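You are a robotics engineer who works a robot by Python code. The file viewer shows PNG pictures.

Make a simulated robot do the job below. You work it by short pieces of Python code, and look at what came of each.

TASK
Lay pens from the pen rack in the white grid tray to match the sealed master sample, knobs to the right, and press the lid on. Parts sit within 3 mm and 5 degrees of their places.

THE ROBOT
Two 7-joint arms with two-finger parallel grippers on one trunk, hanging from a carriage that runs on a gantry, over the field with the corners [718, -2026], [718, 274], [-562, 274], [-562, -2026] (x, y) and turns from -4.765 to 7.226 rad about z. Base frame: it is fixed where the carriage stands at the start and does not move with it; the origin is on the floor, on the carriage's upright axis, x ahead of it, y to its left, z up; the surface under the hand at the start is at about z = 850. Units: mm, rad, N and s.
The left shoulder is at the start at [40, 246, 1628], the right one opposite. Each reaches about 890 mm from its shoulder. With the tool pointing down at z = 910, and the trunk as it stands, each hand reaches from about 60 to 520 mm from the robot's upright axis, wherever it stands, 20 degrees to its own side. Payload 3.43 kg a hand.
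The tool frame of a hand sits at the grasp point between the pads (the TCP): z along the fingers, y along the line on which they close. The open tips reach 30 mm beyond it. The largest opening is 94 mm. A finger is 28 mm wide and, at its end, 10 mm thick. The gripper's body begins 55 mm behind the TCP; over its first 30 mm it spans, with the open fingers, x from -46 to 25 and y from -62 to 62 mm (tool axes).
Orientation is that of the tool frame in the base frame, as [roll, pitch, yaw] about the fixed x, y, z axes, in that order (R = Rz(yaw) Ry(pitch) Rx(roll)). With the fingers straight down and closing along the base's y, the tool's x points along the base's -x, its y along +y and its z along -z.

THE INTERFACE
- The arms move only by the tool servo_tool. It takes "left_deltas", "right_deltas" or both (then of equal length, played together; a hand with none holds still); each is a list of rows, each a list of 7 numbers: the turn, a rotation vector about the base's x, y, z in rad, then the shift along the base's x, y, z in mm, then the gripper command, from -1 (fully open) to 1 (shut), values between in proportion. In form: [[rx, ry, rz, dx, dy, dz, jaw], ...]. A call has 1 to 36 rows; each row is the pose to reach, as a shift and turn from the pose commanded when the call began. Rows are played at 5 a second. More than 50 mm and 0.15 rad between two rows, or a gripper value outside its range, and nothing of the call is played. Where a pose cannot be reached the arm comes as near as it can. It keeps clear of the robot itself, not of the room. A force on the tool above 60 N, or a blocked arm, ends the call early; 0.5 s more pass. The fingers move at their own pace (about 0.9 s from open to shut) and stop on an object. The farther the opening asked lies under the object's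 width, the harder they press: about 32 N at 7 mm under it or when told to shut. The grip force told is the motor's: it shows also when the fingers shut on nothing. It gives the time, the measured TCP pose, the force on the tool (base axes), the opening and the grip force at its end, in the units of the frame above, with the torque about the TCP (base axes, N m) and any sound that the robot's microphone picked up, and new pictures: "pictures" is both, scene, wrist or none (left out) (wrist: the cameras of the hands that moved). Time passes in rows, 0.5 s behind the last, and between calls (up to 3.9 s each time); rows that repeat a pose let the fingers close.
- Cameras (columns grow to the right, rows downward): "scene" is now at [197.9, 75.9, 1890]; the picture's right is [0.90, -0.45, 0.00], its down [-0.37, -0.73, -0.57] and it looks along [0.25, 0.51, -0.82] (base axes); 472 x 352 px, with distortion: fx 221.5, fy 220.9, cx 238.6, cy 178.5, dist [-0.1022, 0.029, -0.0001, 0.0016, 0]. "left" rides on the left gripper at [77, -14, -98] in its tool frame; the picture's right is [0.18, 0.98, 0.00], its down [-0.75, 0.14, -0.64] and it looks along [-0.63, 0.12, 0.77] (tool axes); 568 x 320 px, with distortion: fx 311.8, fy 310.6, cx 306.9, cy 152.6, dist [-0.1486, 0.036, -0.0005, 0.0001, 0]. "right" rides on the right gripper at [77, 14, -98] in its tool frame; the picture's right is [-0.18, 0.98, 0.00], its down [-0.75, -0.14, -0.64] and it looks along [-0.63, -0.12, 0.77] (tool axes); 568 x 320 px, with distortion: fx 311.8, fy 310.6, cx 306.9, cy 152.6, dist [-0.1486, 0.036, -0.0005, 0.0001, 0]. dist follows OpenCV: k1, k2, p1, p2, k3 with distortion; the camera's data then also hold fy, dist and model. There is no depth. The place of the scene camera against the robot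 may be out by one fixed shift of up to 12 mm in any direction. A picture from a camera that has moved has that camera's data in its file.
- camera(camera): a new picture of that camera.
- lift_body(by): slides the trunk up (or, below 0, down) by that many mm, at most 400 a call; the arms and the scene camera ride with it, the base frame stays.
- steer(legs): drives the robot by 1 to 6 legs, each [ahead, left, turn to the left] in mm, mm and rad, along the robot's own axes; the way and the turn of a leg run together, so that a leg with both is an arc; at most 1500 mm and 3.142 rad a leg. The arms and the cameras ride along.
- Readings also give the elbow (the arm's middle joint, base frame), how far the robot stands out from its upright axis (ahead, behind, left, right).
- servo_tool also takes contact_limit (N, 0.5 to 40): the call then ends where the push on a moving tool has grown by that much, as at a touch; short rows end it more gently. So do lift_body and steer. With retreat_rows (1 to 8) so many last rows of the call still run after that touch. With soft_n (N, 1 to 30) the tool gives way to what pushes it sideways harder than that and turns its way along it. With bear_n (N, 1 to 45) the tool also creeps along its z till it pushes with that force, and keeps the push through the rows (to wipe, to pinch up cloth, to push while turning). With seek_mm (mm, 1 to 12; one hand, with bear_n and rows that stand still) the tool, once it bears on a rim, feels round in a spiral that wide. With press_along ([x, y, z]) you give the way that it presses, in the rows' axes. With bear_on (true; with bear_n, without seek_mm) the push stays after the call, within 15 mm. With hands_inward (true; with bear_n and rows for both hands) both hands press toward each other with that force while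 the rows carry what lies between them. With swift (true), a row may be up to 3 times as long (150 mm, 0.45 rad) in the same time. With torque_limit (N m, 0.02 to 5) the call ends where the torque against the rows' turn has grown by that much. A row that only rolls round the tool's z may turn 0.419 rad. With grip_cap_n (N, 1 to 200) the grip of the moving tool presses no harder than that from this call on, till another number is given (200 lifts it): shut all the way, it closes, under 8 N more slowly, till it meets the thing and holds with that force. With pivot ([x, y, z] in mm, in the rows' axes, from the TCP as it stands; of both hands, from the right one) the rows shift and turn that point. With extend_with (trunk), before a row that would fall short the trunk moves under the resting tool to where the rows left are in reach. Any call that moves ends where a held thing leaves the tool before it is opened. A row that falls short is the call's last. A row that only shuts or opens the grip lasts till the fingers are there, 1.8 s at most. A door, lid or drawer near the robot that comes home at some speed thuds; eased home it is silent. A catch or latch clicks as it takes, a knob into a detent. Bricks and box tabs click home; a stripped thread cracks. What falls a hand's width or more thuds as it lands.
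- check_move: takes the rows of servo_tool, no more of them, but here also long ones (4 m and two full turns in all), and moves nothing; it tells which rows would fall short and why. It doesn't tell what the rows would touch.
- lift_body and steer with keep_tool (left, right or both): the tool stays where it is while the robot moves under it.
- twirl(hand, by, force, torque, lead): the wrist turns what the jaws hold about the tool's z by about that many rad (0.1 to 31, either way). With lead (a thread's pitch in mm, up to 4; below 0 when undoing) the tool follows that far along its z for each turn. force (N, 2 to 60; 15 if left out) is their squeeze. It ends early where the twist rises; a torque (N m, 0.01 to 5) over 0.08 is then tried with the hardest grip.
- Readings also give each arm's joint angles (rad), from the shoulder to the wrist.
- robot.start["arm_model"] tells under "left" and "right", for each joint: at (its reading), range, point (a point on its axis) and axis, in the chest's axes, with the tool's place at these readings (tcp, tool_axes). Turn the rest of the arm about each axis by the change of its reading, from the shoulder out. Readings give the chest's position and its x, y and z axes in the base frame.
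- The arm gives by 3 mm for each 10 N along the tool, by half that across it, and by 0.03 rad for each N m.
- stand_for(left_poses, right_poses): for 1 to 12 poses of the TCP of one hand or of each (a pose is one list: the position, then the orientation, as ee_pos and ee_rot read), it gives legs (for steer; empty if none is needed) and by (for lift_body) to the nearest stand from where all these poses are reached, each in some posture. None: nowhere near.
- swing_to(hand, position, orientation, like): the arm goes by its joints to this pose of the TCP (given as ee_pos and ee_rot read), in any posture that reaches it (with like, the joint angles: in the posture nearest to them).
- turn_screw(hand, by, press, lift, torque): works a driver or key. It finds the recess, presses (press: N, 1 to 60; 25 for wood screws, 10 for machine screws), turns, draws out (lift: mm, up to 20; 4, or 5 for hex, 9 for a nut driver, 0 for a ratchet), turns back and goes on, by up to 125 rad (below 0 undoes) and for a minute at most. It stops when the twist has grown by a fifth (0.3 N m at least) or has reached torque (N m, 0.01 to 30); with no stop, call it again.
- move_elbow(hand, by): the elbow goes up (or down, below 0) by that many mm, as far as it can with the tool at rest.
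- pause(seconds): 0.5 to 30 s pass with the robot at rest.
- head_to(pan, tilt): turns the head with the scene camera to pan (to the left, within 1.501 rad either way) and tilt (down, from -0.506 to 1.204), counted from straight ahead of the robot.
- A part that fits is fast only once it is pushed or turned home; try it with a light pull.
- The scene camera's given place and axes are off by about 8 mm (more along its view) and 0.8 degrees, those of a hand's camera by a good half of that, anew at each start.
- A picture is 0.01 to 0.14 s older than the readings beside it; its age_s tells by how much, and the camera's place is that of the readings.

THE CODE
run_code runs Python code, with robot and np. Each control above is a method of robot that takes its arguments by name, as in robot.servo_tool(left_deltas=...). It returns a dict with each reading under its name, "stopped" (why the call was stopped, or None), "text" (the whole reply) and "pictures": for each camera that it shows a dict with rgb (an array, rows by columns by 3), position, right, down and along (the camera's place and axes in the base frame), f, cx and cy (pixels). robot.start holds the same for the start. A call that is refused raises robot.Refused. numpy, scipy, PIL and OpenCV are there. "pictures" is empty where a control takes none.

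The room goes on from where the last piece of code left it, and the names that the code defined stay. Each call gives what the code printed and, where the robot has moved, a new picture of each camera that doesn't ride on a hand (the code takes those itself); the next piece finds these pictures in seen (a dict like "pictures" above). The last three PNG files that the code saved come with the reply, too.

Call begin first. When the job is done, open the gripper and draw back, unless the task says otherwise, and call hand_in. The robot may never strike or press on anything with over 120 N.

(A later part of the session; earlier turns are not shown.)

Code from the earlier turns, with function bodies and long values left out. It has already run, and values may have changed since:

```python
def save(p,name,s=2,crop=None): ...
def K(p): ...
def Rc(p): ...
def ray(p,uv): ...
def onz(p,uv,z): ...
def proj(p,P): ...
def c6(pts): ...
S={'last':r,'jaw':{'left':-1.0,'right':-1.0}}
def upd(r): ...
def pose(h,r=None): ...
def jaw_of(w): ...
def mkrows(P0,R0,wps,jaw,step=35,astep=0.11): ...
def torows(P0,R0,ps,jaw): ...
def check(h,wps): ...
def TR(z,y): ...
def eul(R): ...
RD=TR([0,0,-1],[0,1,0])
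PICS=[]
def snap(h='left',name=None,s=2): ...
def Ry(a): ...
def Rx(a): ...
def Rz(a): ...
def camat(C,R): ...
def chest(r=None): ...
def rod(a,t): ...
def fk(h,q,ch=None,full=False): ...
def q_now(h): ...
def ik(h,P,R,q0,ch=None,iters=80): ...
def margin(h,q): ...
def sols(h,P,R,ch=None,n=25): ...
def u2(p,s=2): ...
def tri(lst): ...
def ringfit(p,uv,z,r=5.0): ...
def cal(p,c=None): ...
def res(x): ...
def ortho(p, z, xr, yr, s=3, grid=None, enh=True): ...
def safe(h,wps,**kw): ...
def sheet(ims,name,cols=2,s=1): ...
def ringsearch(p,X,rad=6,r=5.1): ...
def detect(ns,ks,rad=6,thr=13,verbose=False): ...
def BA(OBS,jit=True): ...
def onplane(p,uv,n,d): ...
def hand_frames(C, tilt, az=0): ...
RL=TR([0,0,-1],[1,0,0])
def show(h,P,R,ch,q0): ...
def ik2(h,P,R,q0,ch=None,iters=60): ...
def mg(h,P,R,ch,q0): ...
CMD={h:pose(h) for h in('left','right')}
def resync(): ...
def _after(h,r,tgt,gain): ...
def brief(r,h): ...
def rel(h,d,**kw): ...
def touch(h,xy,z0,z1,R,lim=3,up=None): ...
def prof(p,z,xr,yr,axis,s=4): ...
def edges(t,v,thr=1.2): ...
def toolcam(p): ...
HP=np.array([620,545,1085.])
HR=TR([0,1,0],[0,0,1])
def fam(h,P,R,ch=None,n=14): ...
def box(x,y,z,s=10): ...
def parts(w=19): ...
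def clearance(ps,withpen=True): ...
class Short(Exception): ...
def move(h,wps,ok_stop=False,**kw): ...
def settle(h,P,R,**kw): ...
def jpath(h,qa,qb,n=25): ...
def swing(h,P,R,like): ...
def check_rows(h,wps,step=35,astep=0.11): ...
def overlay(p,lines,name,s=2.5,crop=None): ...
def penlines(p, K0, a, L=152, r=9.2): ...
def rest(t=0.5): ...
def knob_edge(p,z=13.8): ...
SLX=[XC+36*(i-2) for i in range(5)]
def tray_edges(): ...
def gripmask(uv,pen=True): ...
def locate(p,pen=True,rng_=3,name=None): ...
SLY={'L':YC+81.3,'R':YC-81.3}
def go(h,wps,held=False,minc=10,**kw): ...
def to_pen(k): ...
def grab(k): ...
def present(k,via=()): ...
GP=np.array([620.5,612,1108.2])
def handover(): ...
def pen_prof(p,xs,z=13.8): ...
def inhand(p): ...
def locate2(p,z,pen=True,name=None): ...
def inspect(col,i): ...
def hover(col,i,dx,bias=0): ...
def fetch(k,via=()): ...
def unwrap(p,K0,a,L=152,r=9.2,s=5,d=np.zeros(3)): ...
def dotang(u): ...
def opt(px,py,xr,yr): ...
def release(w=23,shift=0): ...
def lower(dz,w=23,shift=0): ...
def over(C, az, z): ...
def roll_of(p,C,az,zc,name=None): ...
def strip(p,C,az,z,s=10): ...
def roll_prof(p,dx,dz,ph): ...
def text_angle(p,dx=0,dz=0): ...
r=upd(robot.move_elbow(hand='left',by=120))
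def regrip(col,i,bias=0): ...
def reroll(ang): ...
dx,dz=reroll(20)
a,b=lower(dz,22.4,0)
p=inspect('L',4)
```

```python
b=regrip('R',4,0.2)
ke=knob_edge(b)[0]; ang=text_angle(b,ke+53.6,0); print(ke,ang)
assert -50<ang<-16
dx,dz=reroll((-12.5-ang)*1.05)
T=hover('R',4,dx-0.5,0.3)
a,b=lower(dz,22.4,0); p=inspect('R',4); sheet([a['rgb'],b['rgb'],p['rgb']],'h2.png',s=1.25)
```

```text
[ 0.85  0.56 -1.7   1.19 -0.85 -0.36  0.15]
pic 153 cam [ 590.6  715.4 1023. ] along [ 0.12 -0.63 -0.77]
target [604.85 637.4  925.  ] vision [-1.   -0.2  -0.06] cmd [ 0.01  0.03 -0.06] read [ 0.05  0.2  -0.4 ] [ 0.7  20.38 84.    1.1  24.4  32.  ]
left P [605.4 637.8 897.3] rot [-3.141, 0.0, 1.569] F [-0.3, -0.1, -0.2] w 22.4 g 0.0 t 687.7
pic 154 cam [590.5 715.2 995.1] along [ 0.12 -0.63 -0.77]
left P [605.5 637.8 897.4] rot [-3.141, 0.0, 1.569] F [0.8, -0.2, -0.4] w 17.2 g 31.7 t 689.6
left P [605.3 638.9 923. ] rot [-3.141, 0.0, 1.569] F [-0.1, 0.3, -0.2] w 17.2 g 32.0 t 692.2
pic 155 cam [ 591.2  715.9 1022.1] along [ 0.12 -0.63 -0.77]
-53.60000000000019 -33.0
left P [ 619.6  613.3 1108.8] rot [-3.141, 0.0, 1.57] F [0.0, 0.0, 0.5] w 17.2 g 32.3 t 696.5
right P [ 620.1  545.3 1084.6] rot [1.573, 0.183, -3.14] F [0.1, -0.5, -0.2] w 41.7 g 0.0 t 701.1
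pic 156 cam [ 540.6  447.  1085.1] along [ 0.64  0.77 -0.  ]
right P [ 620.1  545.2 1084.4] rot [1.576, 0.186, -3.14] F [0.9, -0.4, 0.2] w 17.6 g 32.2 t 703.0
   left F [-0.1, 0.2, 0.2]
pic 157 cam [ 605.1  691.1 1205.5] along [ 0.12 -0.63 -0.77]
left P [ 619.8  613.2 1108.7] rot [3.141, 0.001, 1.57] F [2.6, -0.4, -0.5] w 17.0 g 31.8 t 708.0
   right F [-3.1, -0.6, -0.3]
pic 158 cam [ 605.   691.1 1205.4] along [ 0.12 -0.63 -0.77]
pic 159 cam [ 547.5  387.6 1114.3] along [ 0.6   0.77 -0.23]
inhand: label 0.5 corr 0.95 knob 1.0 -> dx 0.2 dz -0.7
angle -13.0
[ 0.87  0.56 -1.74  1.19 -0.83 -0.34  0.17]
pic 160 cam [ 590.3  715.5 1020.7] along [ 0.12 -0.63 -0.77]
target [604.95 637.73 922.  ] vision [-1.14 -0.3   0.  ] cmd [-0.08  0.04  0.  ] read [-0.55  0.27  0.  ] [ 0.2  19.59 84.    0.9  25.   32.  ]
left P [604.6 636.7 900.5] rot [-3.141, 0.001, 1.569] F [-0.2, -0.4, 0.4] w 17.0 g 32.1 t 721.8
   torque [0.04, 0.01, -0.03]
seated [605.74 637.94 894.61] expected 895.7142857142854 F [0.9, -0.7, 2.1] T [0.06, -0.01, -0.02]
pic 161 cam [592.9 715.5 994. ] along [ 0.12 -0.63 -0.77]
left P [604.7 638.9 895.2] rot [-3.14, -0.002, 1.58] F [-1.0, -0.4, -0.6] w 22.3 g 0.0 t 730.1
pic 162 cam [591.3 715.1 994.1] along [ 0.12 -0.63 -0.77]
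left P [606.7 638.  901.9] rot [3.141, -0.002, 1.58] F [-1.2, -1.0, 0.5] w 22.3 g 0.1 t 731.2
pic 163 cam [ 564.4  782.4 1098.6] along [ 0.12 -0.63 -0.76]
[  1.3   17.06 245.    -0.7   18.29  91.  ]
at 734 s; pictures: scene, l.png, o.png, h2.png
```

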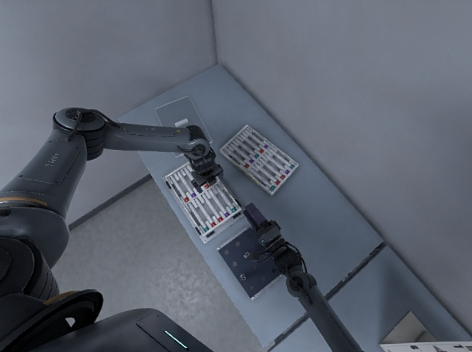

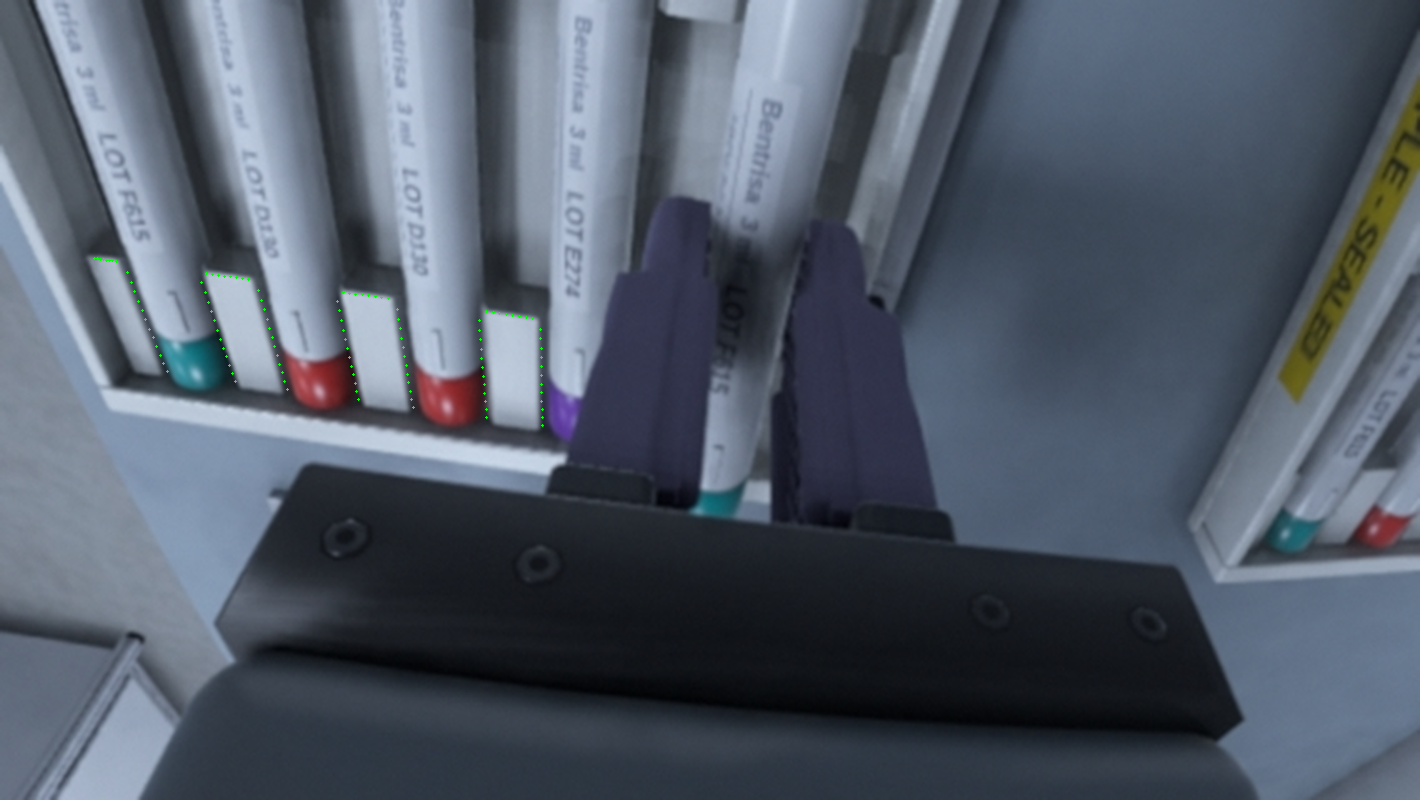

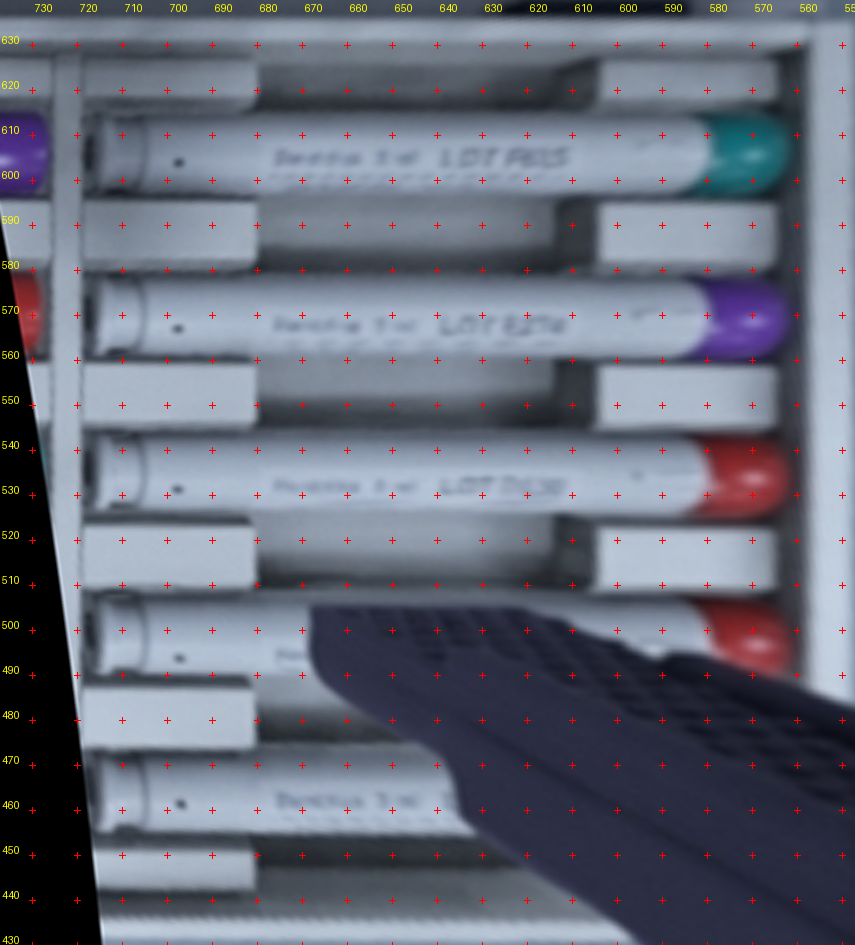

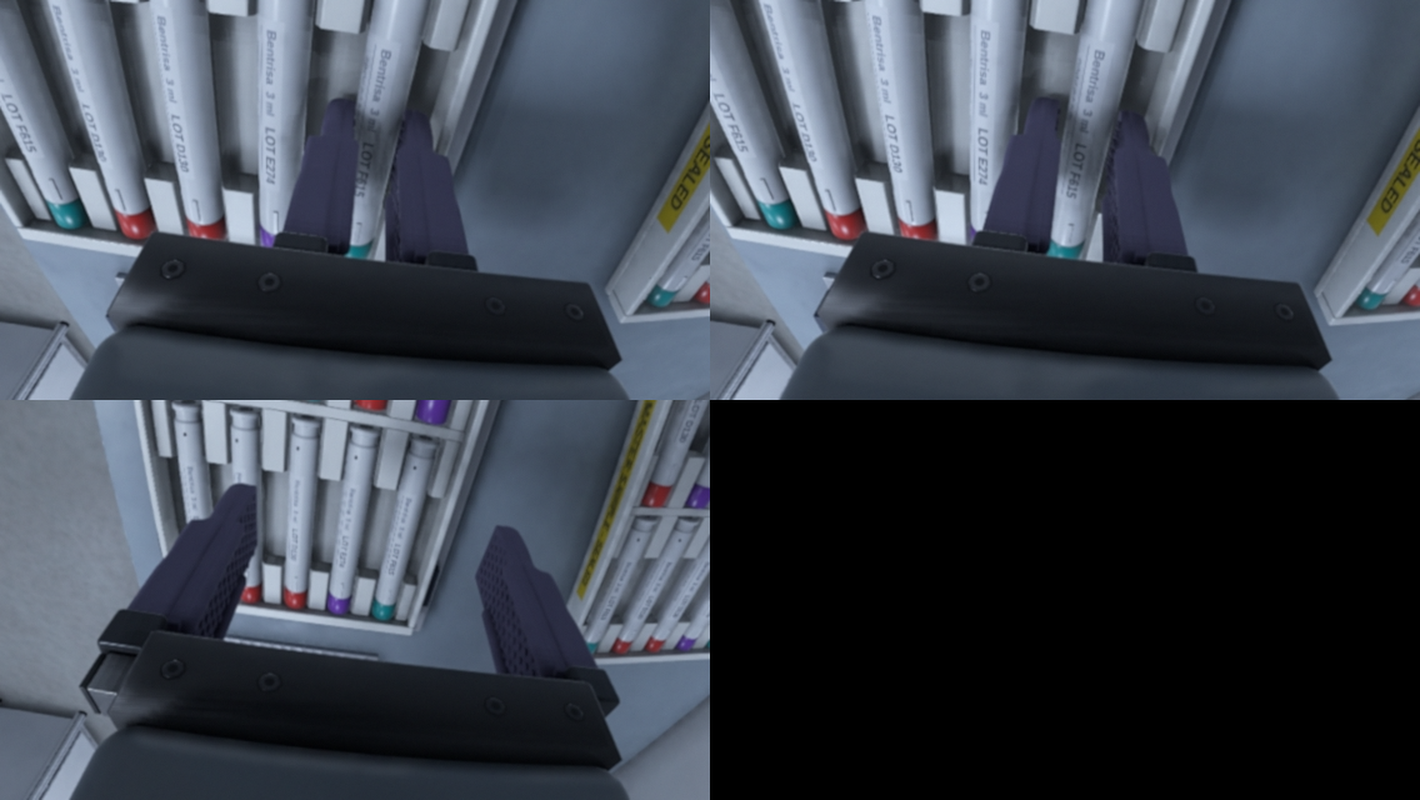

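```python
b=regrip('R',0,0.2)
ke=knob_edge(b)[0]; ang=text_angle(b,ke+53.6,0); print(ke,ang)
assert -8<ang<30
dx,dz=reroll((-13-ang)*1.05)
T=hover('R',0,dx-0.5,0.0)
a,b=lower(dz,22.4,0); p=inspect('R',0); sheet([a['rgb'],b['rgb'],p['rgb']],'h2.png',s=1.25)
```

```text
[ 0.74  0.87 -1.8   1.61 -0.65 -0.53  0.17]
pic 164 cam [ 445.   712.3 1023.2] along [ 0.12 -0.63 -0.77]
target [460.85 637.4  925.  ] vision [-2.6  -2.31  0.13] cmd [-0.17 -0.13  0.13] read [-1.15 -0.9   0.9 ] [  0.8   13.57 104.     0.3   23.73  30.  ]
left P [462.3 638.6 894.5] rot [3.14, -0.002, 1.572] F [0.0, 0.0, -0.4] w 22.5 g 0.1 t 742.4
pic 165 cam [447.8 715.1 992.6] along [ 0.12 -0.63 -0.77]
left P [462.2 638.6 894.5] rot [3.14, -0.002, 1.572] F [-0.5, 0.3, -0.2] w 17.4 g 32.5 t 744.2
left P [462.6 639.3 922.1] rot [3.14, 0.0, 1.572] F [-1.1, -0.3, 0.1] w 17.4 g 31.9 t 746.8
pic 166 cam [ 448.8  715.3 1020.6] along [ 0.12 -0.63 -0.77]
-56.40000000000023 11.0
left P [ 620.6  611.1 1106.2] rot [3.14, 0.0, 1.572] F [-0.1, -0.5, 0.7] w 17.4 g 31.9 t 750.5
right P [ 619.9  545.4 1085.4] rot [1.571, -0.218, 3.14] F [0.2, 0.0, -0.4] w 41.6 g 0.0 t 754.4
pic 167 cam [ 546.9  445.7 1114.2] along [ 0.59  0.77 -0.25]
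right P [ 619.9  545.3 1085.3] rot [1.571, -0.218, 3.14] F [0.6, 0.3, -0.1] w 18.2 g 32.3 t 756.2
   left F [0.5, -0.3, -1.4]
pic 168 cam [ 606.1  688.  1204.5] along [ 0.12 -0.63 -0.77]
left P [ 620.5  611.4 1106.2] rot [-3.141, -0.002, 1.57] F [-0.8, -0.4, -0.4] w 17.3 g 31.9 t 761.3
   right F [1.2, -0.1, -0.5]
pic 169 cam [ 606.   688.2 1204.5] along [ 0.12 -0.63 -0.77]
pic 170 cam [ 538.6  385.7 1081.1] along [0.64 0.77 0.03]
inhand: label -1.3 corr 0.98 knob -2.7 -> dx -0.4 dz 2.0
angle -15.0
[ 0.73  0.86 -1.8   1.59 -0.64 -0.52  0.16]
pic 171 cam [ 446.1  713.4 1020.1] along [ 0.12 -0.63 -0.77]
target [460.65 638.28 922.  ] vision [-2.6  -1.37 -0.01] cmd [-0.13 -0.06 -0.01] read [-0.85 -0.38 -0.1 ] [  2.2   13.54 106.    -0.5   20.98  29.  ]
left P [462.3 639.5 897.5] rot [-3.141, -0.002, 1.572] F [-0.8, 1.3, 0.6] w 17.2 g 31.8 t 771.9
   torque [0.03, 0.03, 0.0]
seated [462.45 639.23 893.5 ] expected 892.9999999999997 F [-0.8, 0.5, 3.2] T [0.01, 0.01, 0.03]
pic 172 cam [449.  715.7 992.1] along [ 0.12 -0.63 -0.77]
left P [462.5 638.9 893.3] rot [-3.141, -0.002, 1.572] F [0.5, 1.3, 0.1] w 22.3 g 0.0 t 778.0
pic 173 cam [449.7 716.6 990.9] along [ 0.12 -0.63 -0.77]
left P [461.9 639.9 899.6] rot [-3.141, -0.002, 1.572] F [0.4, -0.7, -0.3] w 22.3 g 0.0 t 779.1
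pic 174 cam [ 494.1  782.6 1097.9] along [ 0.12 -0.63 -0.76]
[  2.1   17.68 275.     0.    19.07 120.  ]
at 782 s; pictures: scene, l.png, o.png, h2.png
```

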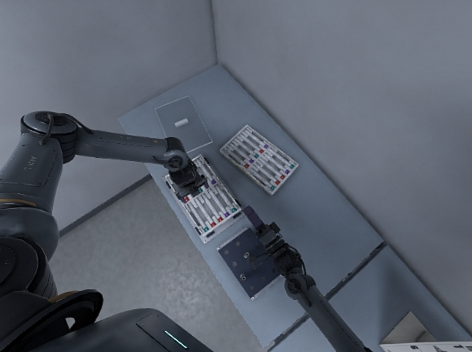

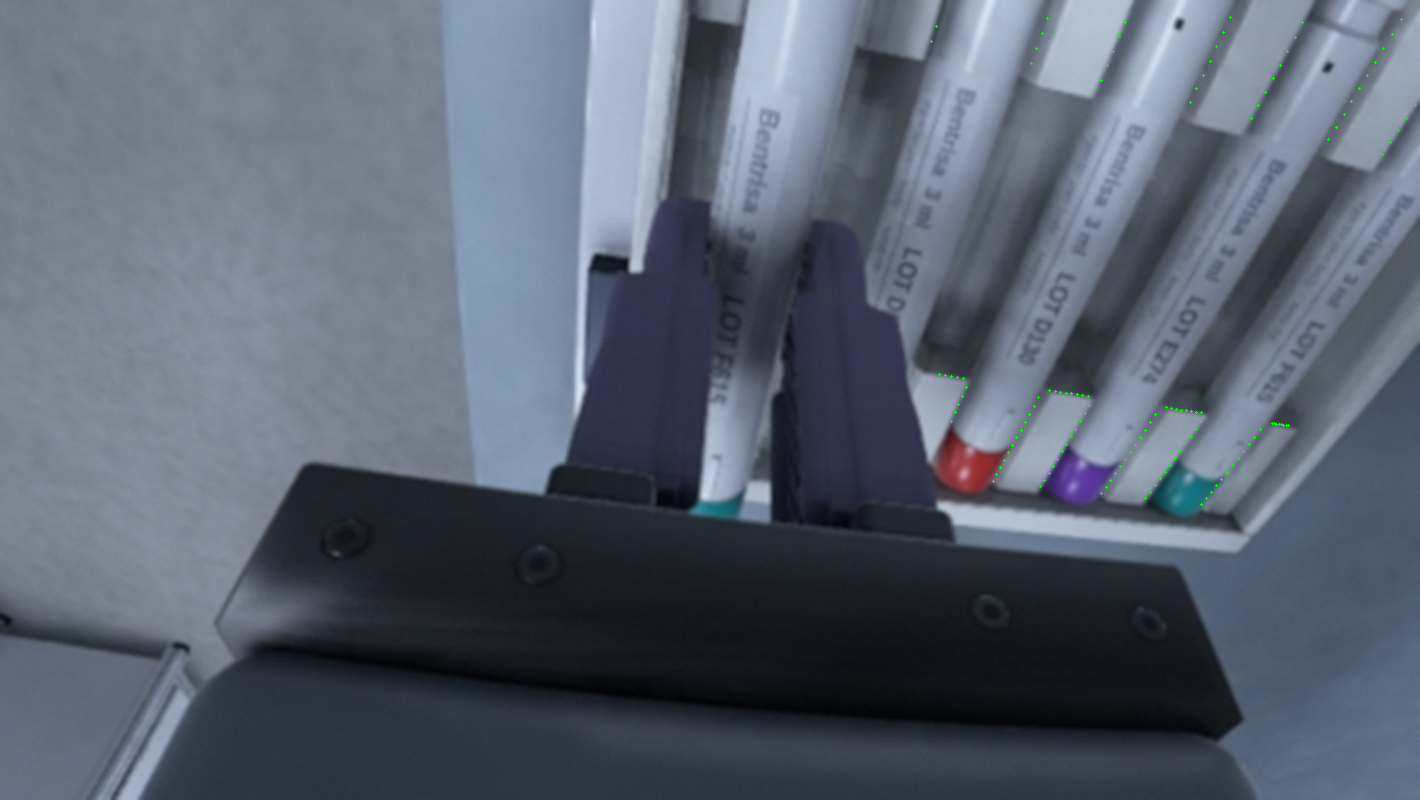

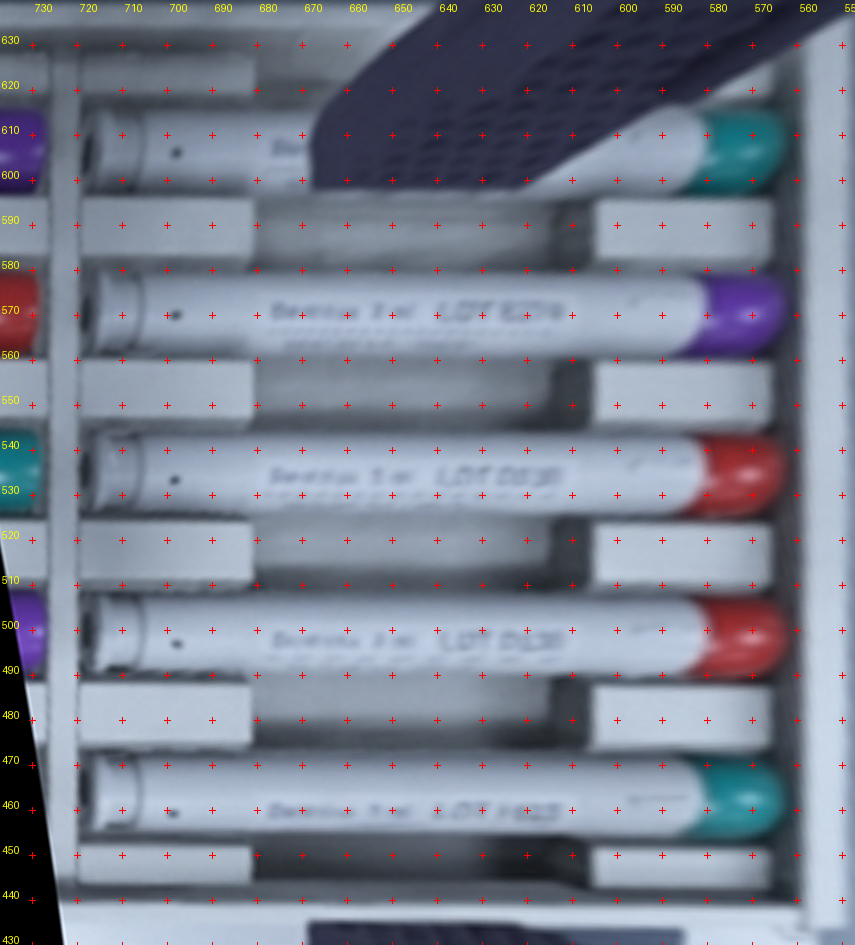

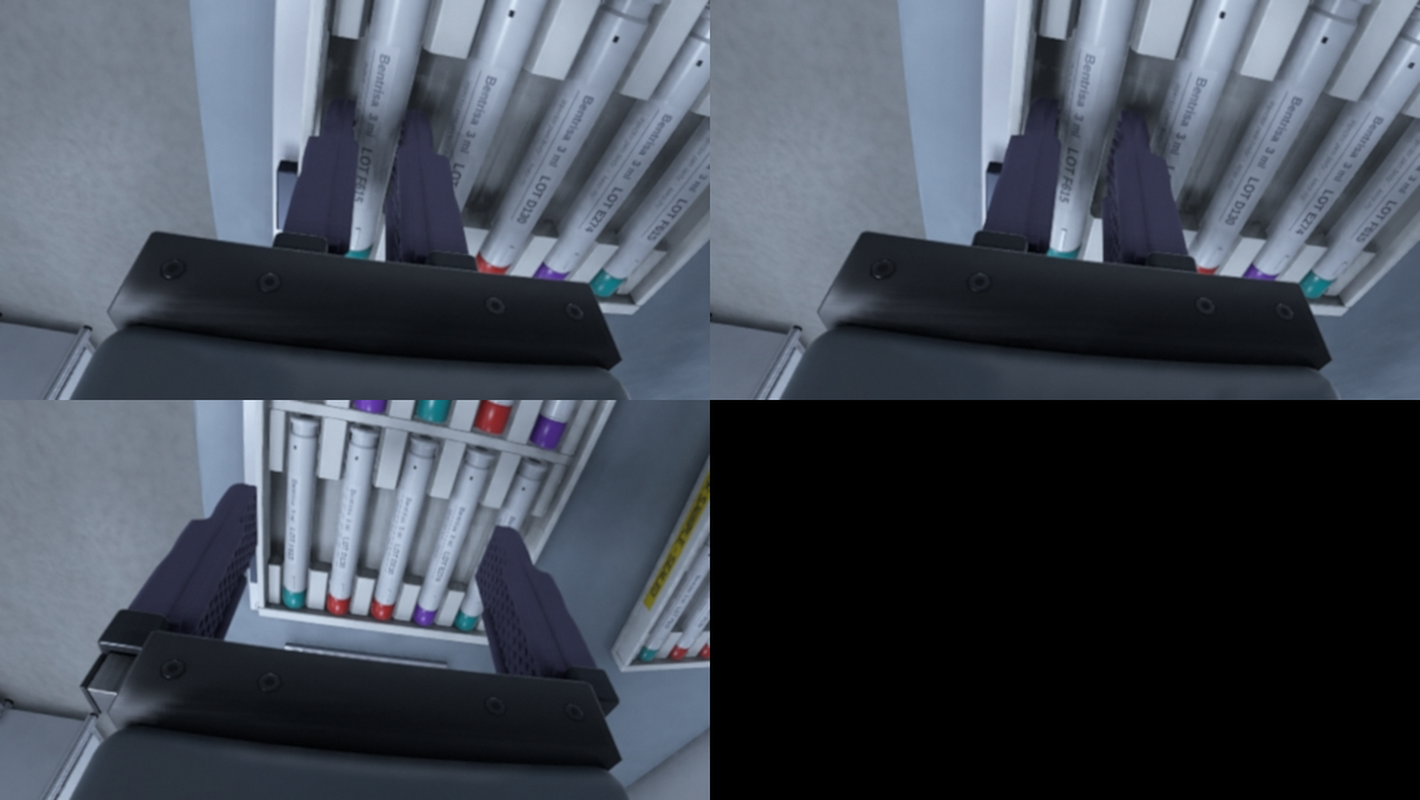

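```python
RLid=Rz(-10)@RD
for R in (RLid,Rz(180)@RLid):
    r=robot.stand_for(left_poses=[[668,1090,895,*eul(R)],[668,1090,980,*eul(R)],[533,724,930,*eul(Rz(10)@R)]]); print(r['text'])
go('left',[([600,720,1060],RL)],quiet=True)
R=Rz(-35)@Rx(-35)@RL; print(R[:,2])
go('left',[([580,700,1080],R)]); p=snap('left','l.png')
```

```text
legs: [[368.3, -134.8, 0.0], [0.0, 0.0, -0.262]]
by: -400.0
legs: [[368.3, -134.8, 0.0], [0.0, 0.0, -0.262]]
by: -400.0
[-0.33 -0.47 -0.82]
left P [ 580.3  701.5 1079.1] rot [3.136, 0.617, 0.95] F [0.3, -0.4, 0.2] w 94.0 g 0.1 t 785.9
pic 175 cam [ 636.9  805.8 1114.4] along [-0.46 -0.85 -0.26]
at 786 s; pictures: scene, l.png
```

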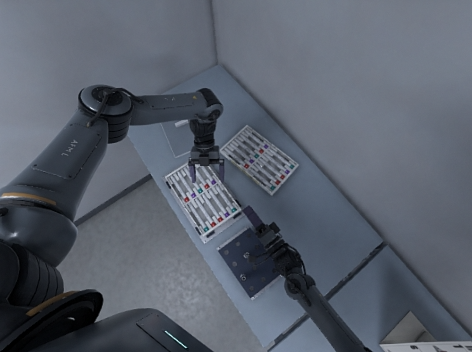

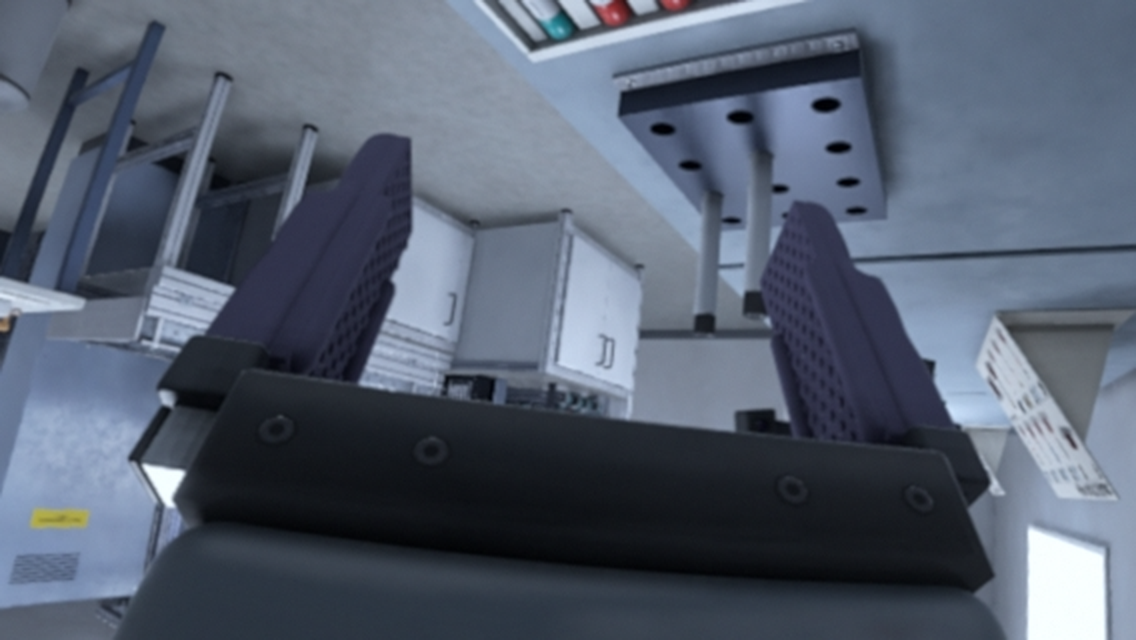

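```python
R=Rz(-35)@Rx(-62)@RL; print(R[:,2])
go('left',[([560,700,1120],R)]); p=snap('left'); save(p['rgb'][::-1,::-1],'l.png',2)
for z in(1000,1100,1200,1300,1400): print(z,(np.array([567,319])-proj(cal(p),[303,266,z])[0])*2)
print(q_now('left'))
```

```text
[-0.51 -0.72 -0.47]
  check: left hand would fall short: row 4, 5 (row 4: joint 3 at its end (1 is at the shoulder); short by 3.0 mm and 0.035 rad; another posture of the arm reac [ 1.21  0.65 -1.88  1.04 -1.32  0.52 -0.64]
  elbow -> [ 1.31  0.64 -2.08  1.12 -1.17  0.63 -0.53] [ 0.25  1.48 -0.66]
  check: left hand would fall short: row 4, 5 (row 4: joint 3 at its end (1 is at the shoulder); short by 3.0 mm and 0.035 rad; another posture of the arm reac [ 1.31  0.64 -2.08  1.12 -1.17  0.63 -0.53]
  elbow -> [ 1.38  0.62 -2.24  1.16 -1.03  0.71 -0.44] [-0.17  0.44 -0.63]
  check: left hand would fall short: row 4, 5 (row 4: joint 3 at its end (1 is at the shoulder); short by 3.0 mm and 0.035 rad; another posture of the arm reac [ 1.38  0.62 -2.24  1.16 -1.03  0.71 -0.44]
Traceback (most recent call last):
  File "code74", line 3, in <module>
    go('left',[([560,700,1120],R)]); p=snap('left'); save(p['rgb'][::-1,::-1],'l.png',2)
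    ~~^^^^^^^^^^^^^^^^^^^^^^^^^^^^^
  File "code49", line 11, in go
    if tr==2: raise Short('check')
              ^^^^^^^^^^^^^^^^^^^^
Short: check
at 787 s; pictures: scene
```

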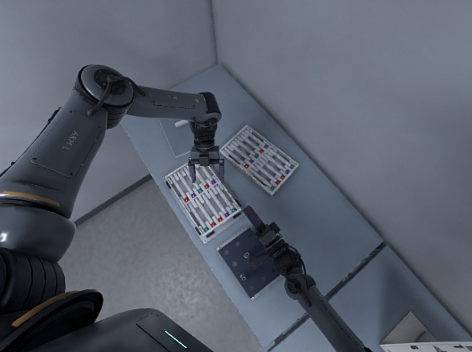

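```python
R=Rz(-35)@Rx(-52)@RL
go('left',[([560,700,1100],R)]); p=snap('left'); save(p['rgb'][::-1,::-1],'l.png',2)
for z in(1000,1100,1200,1300,1400): print(z,(np.array([567,319])-proj(cal(p),[303,266,z])[0])*2)
print(q_now('left'))
```

```text
left P [ 559.9  698.5 1099.1] rot [3.139, 0.914, 0.957] F [-0.2, -0.5, 0.2] w 94.0 g 0.0 t 788.5
pic 176 cam [ 617.7  809.7 1099.4] along [-0.47 -0.88  0.03]
1000 [525.18 458.02]
1100 [538.86 361.69]
1200 [552.25 266.18]
1300 [565.09 173.45]
1400 [577.18  85.18]
[ 1.35  0.45 -2.46  0.89 -1.19  1.21 -0.7 ]
at 788 s; pictures: scene, l.png
```

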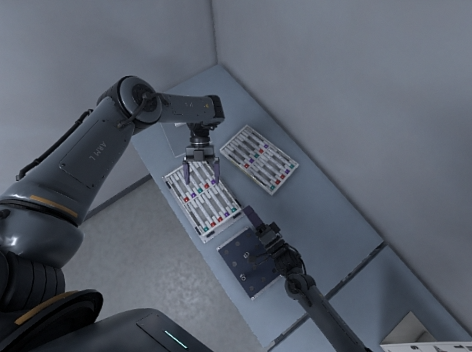

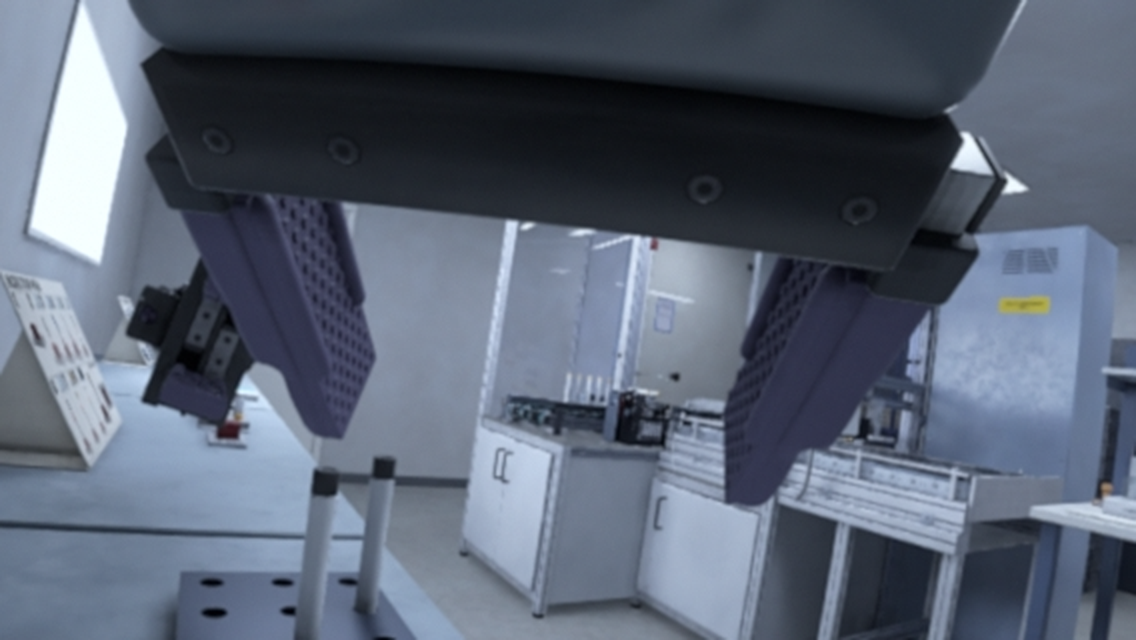

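```python
go('left',[([600,720,1100],RL)]); print(q_now('left'))
c,Rch=chest()
RS=Rch@TR([0.3,1,-0.15],[0,0,1]); PS=c+Rch@np.array([330,20,-330.]); print(PS)
print(check_rows('right',[([620,440,1150],HR),(PS,RS)]))
for cx,hd,cz in((480,0,1390),(540,0,1400),(540,10,1400),(540,-10,1400)):
    ch=(np.array([cx,270,cz]),Rz(hd)); print(cx,hd,cz)
    for R in (RLid,Rz(180)@RLid): fam('left',[668,1090,890],R,ch,8)
```

```text
left P [ 598.6  719.3 1101.1] rot [3.137, 0.002, 1.57] F [1.0, 0.1, 0.8] w 94.0 g 0.0 t 790.9
[ 1.36  0.89 -1.96  1.67 -1.03 -0.18  0.39]
[ 604.13  404.36 1246.3 ]
every row is in reach
480 0 1390
left [ 668 1090  890]
     [ 0.64  1.35 -1.65  0.63 -0.71  0.6   0.97] 0.6 [ 580.  840. 1305.]
left [ 668 1090  890]
     [ 0.73  1.37 -1.8   0.67 -0.63  0.62 -2.09] 0.64 [ 581.  842. 1311.]
     [ 0.42  0.73  1.24  0.57  0.8  -1.3   0.86] 0.54 [ 624.  765. 1183.]
     [ 0.14  0.7   1.28  0.75 -0.43 -1.44  2.04] 0.41 [ 562.  757. 1153.]
540 0 1400
left [ 668 1090  890]
     [ 0.45  1.46 -1.67  0.8  -0.43  0.61  1.15] 0.77 [ 607.  849. 1336.]
     [ 0.2   1.44 -1.33  0.77 -0.54  0.59  1.04] 0.74 [ 602.  848. 1330.]
     [-0.08  0.85  1.27  0.54 -0.95 -1.2  -0.62] 0.5 [ 574.  790. 1198.]
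     [ 0.09  0.62  1.4   0.85 -0.12 -1.48 -1.48] 0.37 [ 609.  739. 1144.]
left [ 668 1090  890]
     [ 0.34  1.45 -1.52  0.79 -0.48  0.6  -2.04] 0.76 [ 605.  849. 1334.]
     [ 0.08  1.42 -1.12  0.74 -0.62  0.56 -2.18] 0.71 [ 599.  847. 1324.]
540 10 1400
left [ 668 1090  890]
     [ 0.89  1.24 -1.83  0.61 -0.77  0.54  0.86] 0.58 [ 585.  843. 1305.]
     [ 0.22  0.78  0.98  0.59 -0.81 -1.28 -0.71] 0.55 [ 556.  784. 1187.]
     [ 0.43  0.61  1.05  0.7   0.62 -1.38 -2.11] 0.47 [ 621.  753. 1168.]
left [ 668 1090  890]
     [ 0.91  1.24 -1.87  0.63 -0.75  0.55 -2.25] 0.59 [ 585.  843. 1308.]
     [ 0.23  0.69  1.07  0.71 -0.59 -1.39  2.19] 0.46 [ 564.  765. 1166.]
540 -10 1400
left [ 668 1090  890]
     [-0.39  1.47 -1.39  0.79  0.26  0.67  1.71] 0.76 [ 661.  838. 1337.]
     [-0.21  0.71  1.72  0.68 -0.64 -1.37 -1.05] 0.48 [ 611.  756. 1171.]
     [-0.01  0.68  1.67  0.77  0.35 -1.44 -2.  ] 0.41 [ 657.  739. 1155.]
left [ 668 1090  890]
     [-0.1   1.46 -1.78  0.77  0.39  0.65 -1.3 ] 0.73 [ 667.  836. 1332.]
     [-0.03  0.66  1.67  0.79  0.25 -1.45  1.24] 0.4 [ 652.  737. 1153.]
     [-0.82  1.26 -0.08  0.61 -0.76  0.55 -2.42] 0.33 [ 623.  832. 1305.]
     [-0.19  1.2  -2.33  0.2   1.04  0.47 -0.52] 0.17 [ 629.  817. 1264.]
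at 791 s; pictures: scene
```

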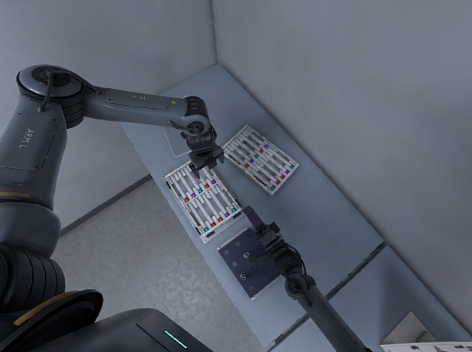

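```python
go('right',[([620,440,1150],HR),(PS,RS)],jaw=-1); print(q_now('right'),S['last']['right_elbow'])
go('left',[([560,900,1110],RLid)]); print(q_now('left'))
x,y,hd=S['last']['robot x, y, heading']
r=upd(robot.steer(legs=[[0,0,-hd],[215,4,0]],keep_tool='left')); print(r['robot x, y, heading'],r['stopped']); brief(r,'left'); brief(r,'right'); resync()
print(q_now('left'),r['right_elbow'],r['left_elbow'])
```

```text
right P [ 606.4  404.6 1246.1] rot [1.716, -0.004, -3.064] F [-0.2, -0.4, -0.2] w 94.1 g 0.2 t 792.6
[ 0.47  0.88 -1.36  2.13  0.02  0.05  2.21] [624.0, -135.2, 1367.8]
left P [ 559.9  899.4 1110.5] rot [3.14, 0.008, 2.97] F [0.1, 0.2, 0.7] w 94.0 g 0.1 t 795.8
[ 1.24  1.07 -1.75  1.29 -1.07 -0.02  1.25]
[523.8, 271.7, 0.011] None
left P [ 557.9  900.9 1108.2] rot [3.141, 0.0, 2.975] F [0.6, 0.5, -0.8] w 94.0 g 0.0 t 803.9
right P [ 852.1  294.3 1246.9] rot [1.712, -0.001, 2.859] F [0.6, 0.8, 0.3] w 94.1 g 0.1 t 803.9
[ 0.99  2.02 -2.12  1.84 -0.48  0.01  1.13] [680.0, -215.3, 1365.0] [442.3, 834.9, 1628.2]
at 804 s; pictures: scene
```

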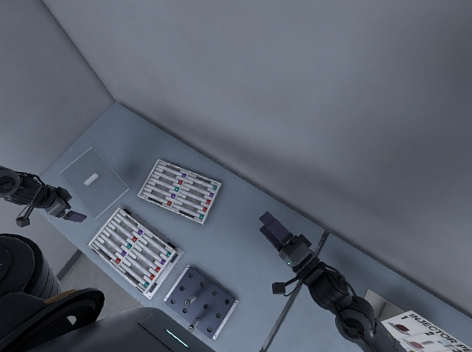

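```python
r=upd(robot.lift_body(by=-165,keep_tool='left',contact_limit=10)); print(r['chest position'],r['stopped']); brief(r,'left'); brief(r,'right'); resync(); print(q_now('left'))
go('left',[([580,1090,1075],RLid)],hold=3); print(q_now('left'))
p=snap('left','l.png',2.5)
ortho(cal(p),853,(520,820),(880,1300),3,20).save('o.png')
```

```text
[520.7, 270.9, 1410.3] None
left P [ 557.5  900.5 1108.4] rot [3.141, 0.0, 2.975] F [0.4, -0.1, 0.8] w 94.0 g 0.0 t 814.6
right P [ 852.4  295.3 1081.6] rot [1.713, -0.003, 2.86] F [-0.9, -0.1, 0.4] w 94.1 g 0.1 t 814.6
[ 0.85  2.41 -1.64  2.09 -0.81  0.18  1.13]
left P [ 582.  1090.7 1076.9] rot [3.14, -0.002, 2.965] F [0.3, 0.8, 0.5] w 94.0 g 0.1 t 816.5
[ 0.71  1.96 -1.62  1.23 -0.81  0.54  0.87]
pic 177 cam [ 502.8 1089.4 1174.9] along [ 0.64  0.01 -0.77]
at 817 s; pictures: scene, l.png, o.png
```

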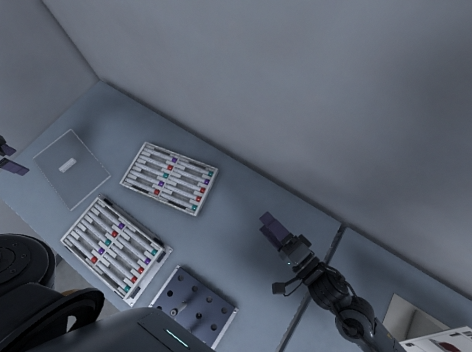

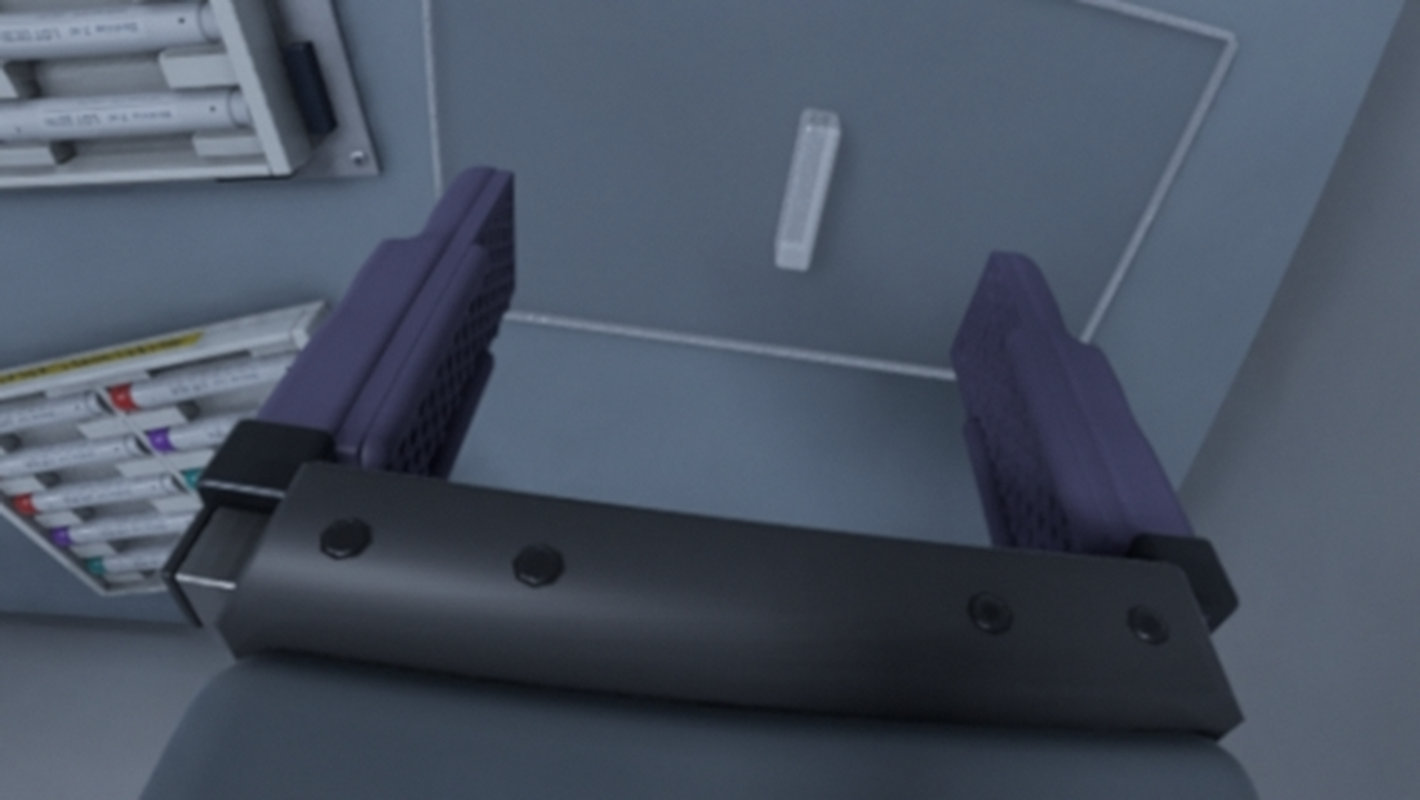

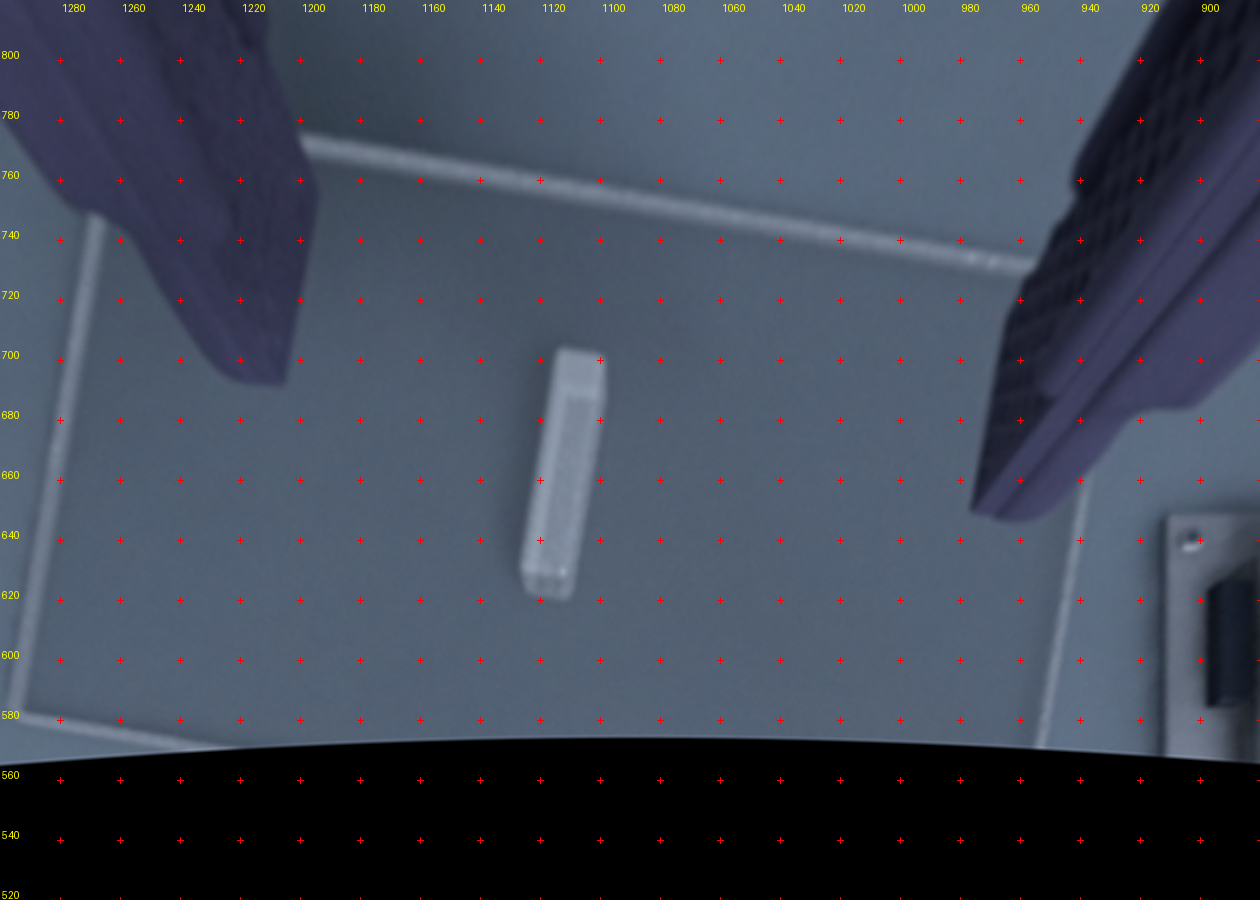

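```python
LC=np.array([654,1113,0.]); LR=Rz(-9.6)
def lidp(a,b,z): return LC+LR@[a,b,0]+[0,0,z]
RLid=LR@RD
n0=len(PICS)
for i,(P,R) in enumerate([(lidp(-15,10,960),RLid),(lidp(-110,-140,960),RLid),(lidp(-110,150,965),RLid)]):
    cur=CMD['left'][0]
    go('left',[([cur[0],cur[1],max(cur[2],990)],R),([P[0],P[1],990],R),(P,R)],hold=3,gain=0.3); snap('left',f'l{i}.png',2.5)
```

```text
left P [ 641.5 1126.6  960.5] rot [-3.14, -0.002, 2.973] F [-0.4, -0.3, -0.7] w 94.0 g 0.0 t 818.5
pic 178 cam [ 563.8 1126.3 1059.7] along [ 0.64  0.01 -0.77]
left P [522.9 992.7 960.5] rot [-3.14, -0.002, 2.973] F [0.8, 0.0, 0.1] w 94.0 g 0.2 t 820.7
pic 179 cam [ 443.9  991.7 1057.8] along [ 0.64  0.01 -0.77]
  check: left hand would fall short: row 8, 9, 10, 11 (row 8: the arm is stretched; short by 34.0 mm and 0.0 rad; no clear posture reaches the last pose from h [ 0.74  1.96 -2.04  1.55 -0.31  0.3   1.12]
  elbow -> [ 0.57  1.92 -1.97  1.55 -0.21  0.31  1.19] [ 0.3  -0.02  0.45]
  check: left hand would fall short: row 8, 9, 10, 11 (row 8: the arm is stretched; short by 34.0 mm and 0.0 rad; no clear posture reaches the last pose from h [ 0.57  1.92 -1.97  1.55 -0.21  0.31  1.19]
  elbow -> [ 0.57  1.92 -1.97  1.55 -0.21  0.31  1.19] [ 0.15 -0.21  0.33]
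  check: left hand would fall short: row 8, 9, 10, 11 (row 8: the arm is stretched; short by 34.0 mm and 0.0 rad; no clear posture reaches the last pose from h [ 0.57  1.92 -1.97  1.55 -0.21  0.31  1.19]
Traceback (most recent call last):
  File "code79", line 8, in <module>
    go('left',[([cur[0],cur[1],max(cur[2],990)],R),([P[0],P[1],990],R),(P,R)],hold=3,gain=0.3); snap('left',f'l{i}.png',2.5)
    ~~^^^^^^^^^^^^^^^^^^^^^^^^^^^^^^^^^^^^^^^^^^^^^^^^^^^^^^^^^^^^^^^^^^^^^^^^^^^^^^^^^^^^^^^^
  File "code49", line 11, in go
    if tr==2: raise Short('check')
              ^^^^^^^^^^^^^^^^^^^^
Short: check
at 822 s; pictures: scene, l0.png, l1.png
```

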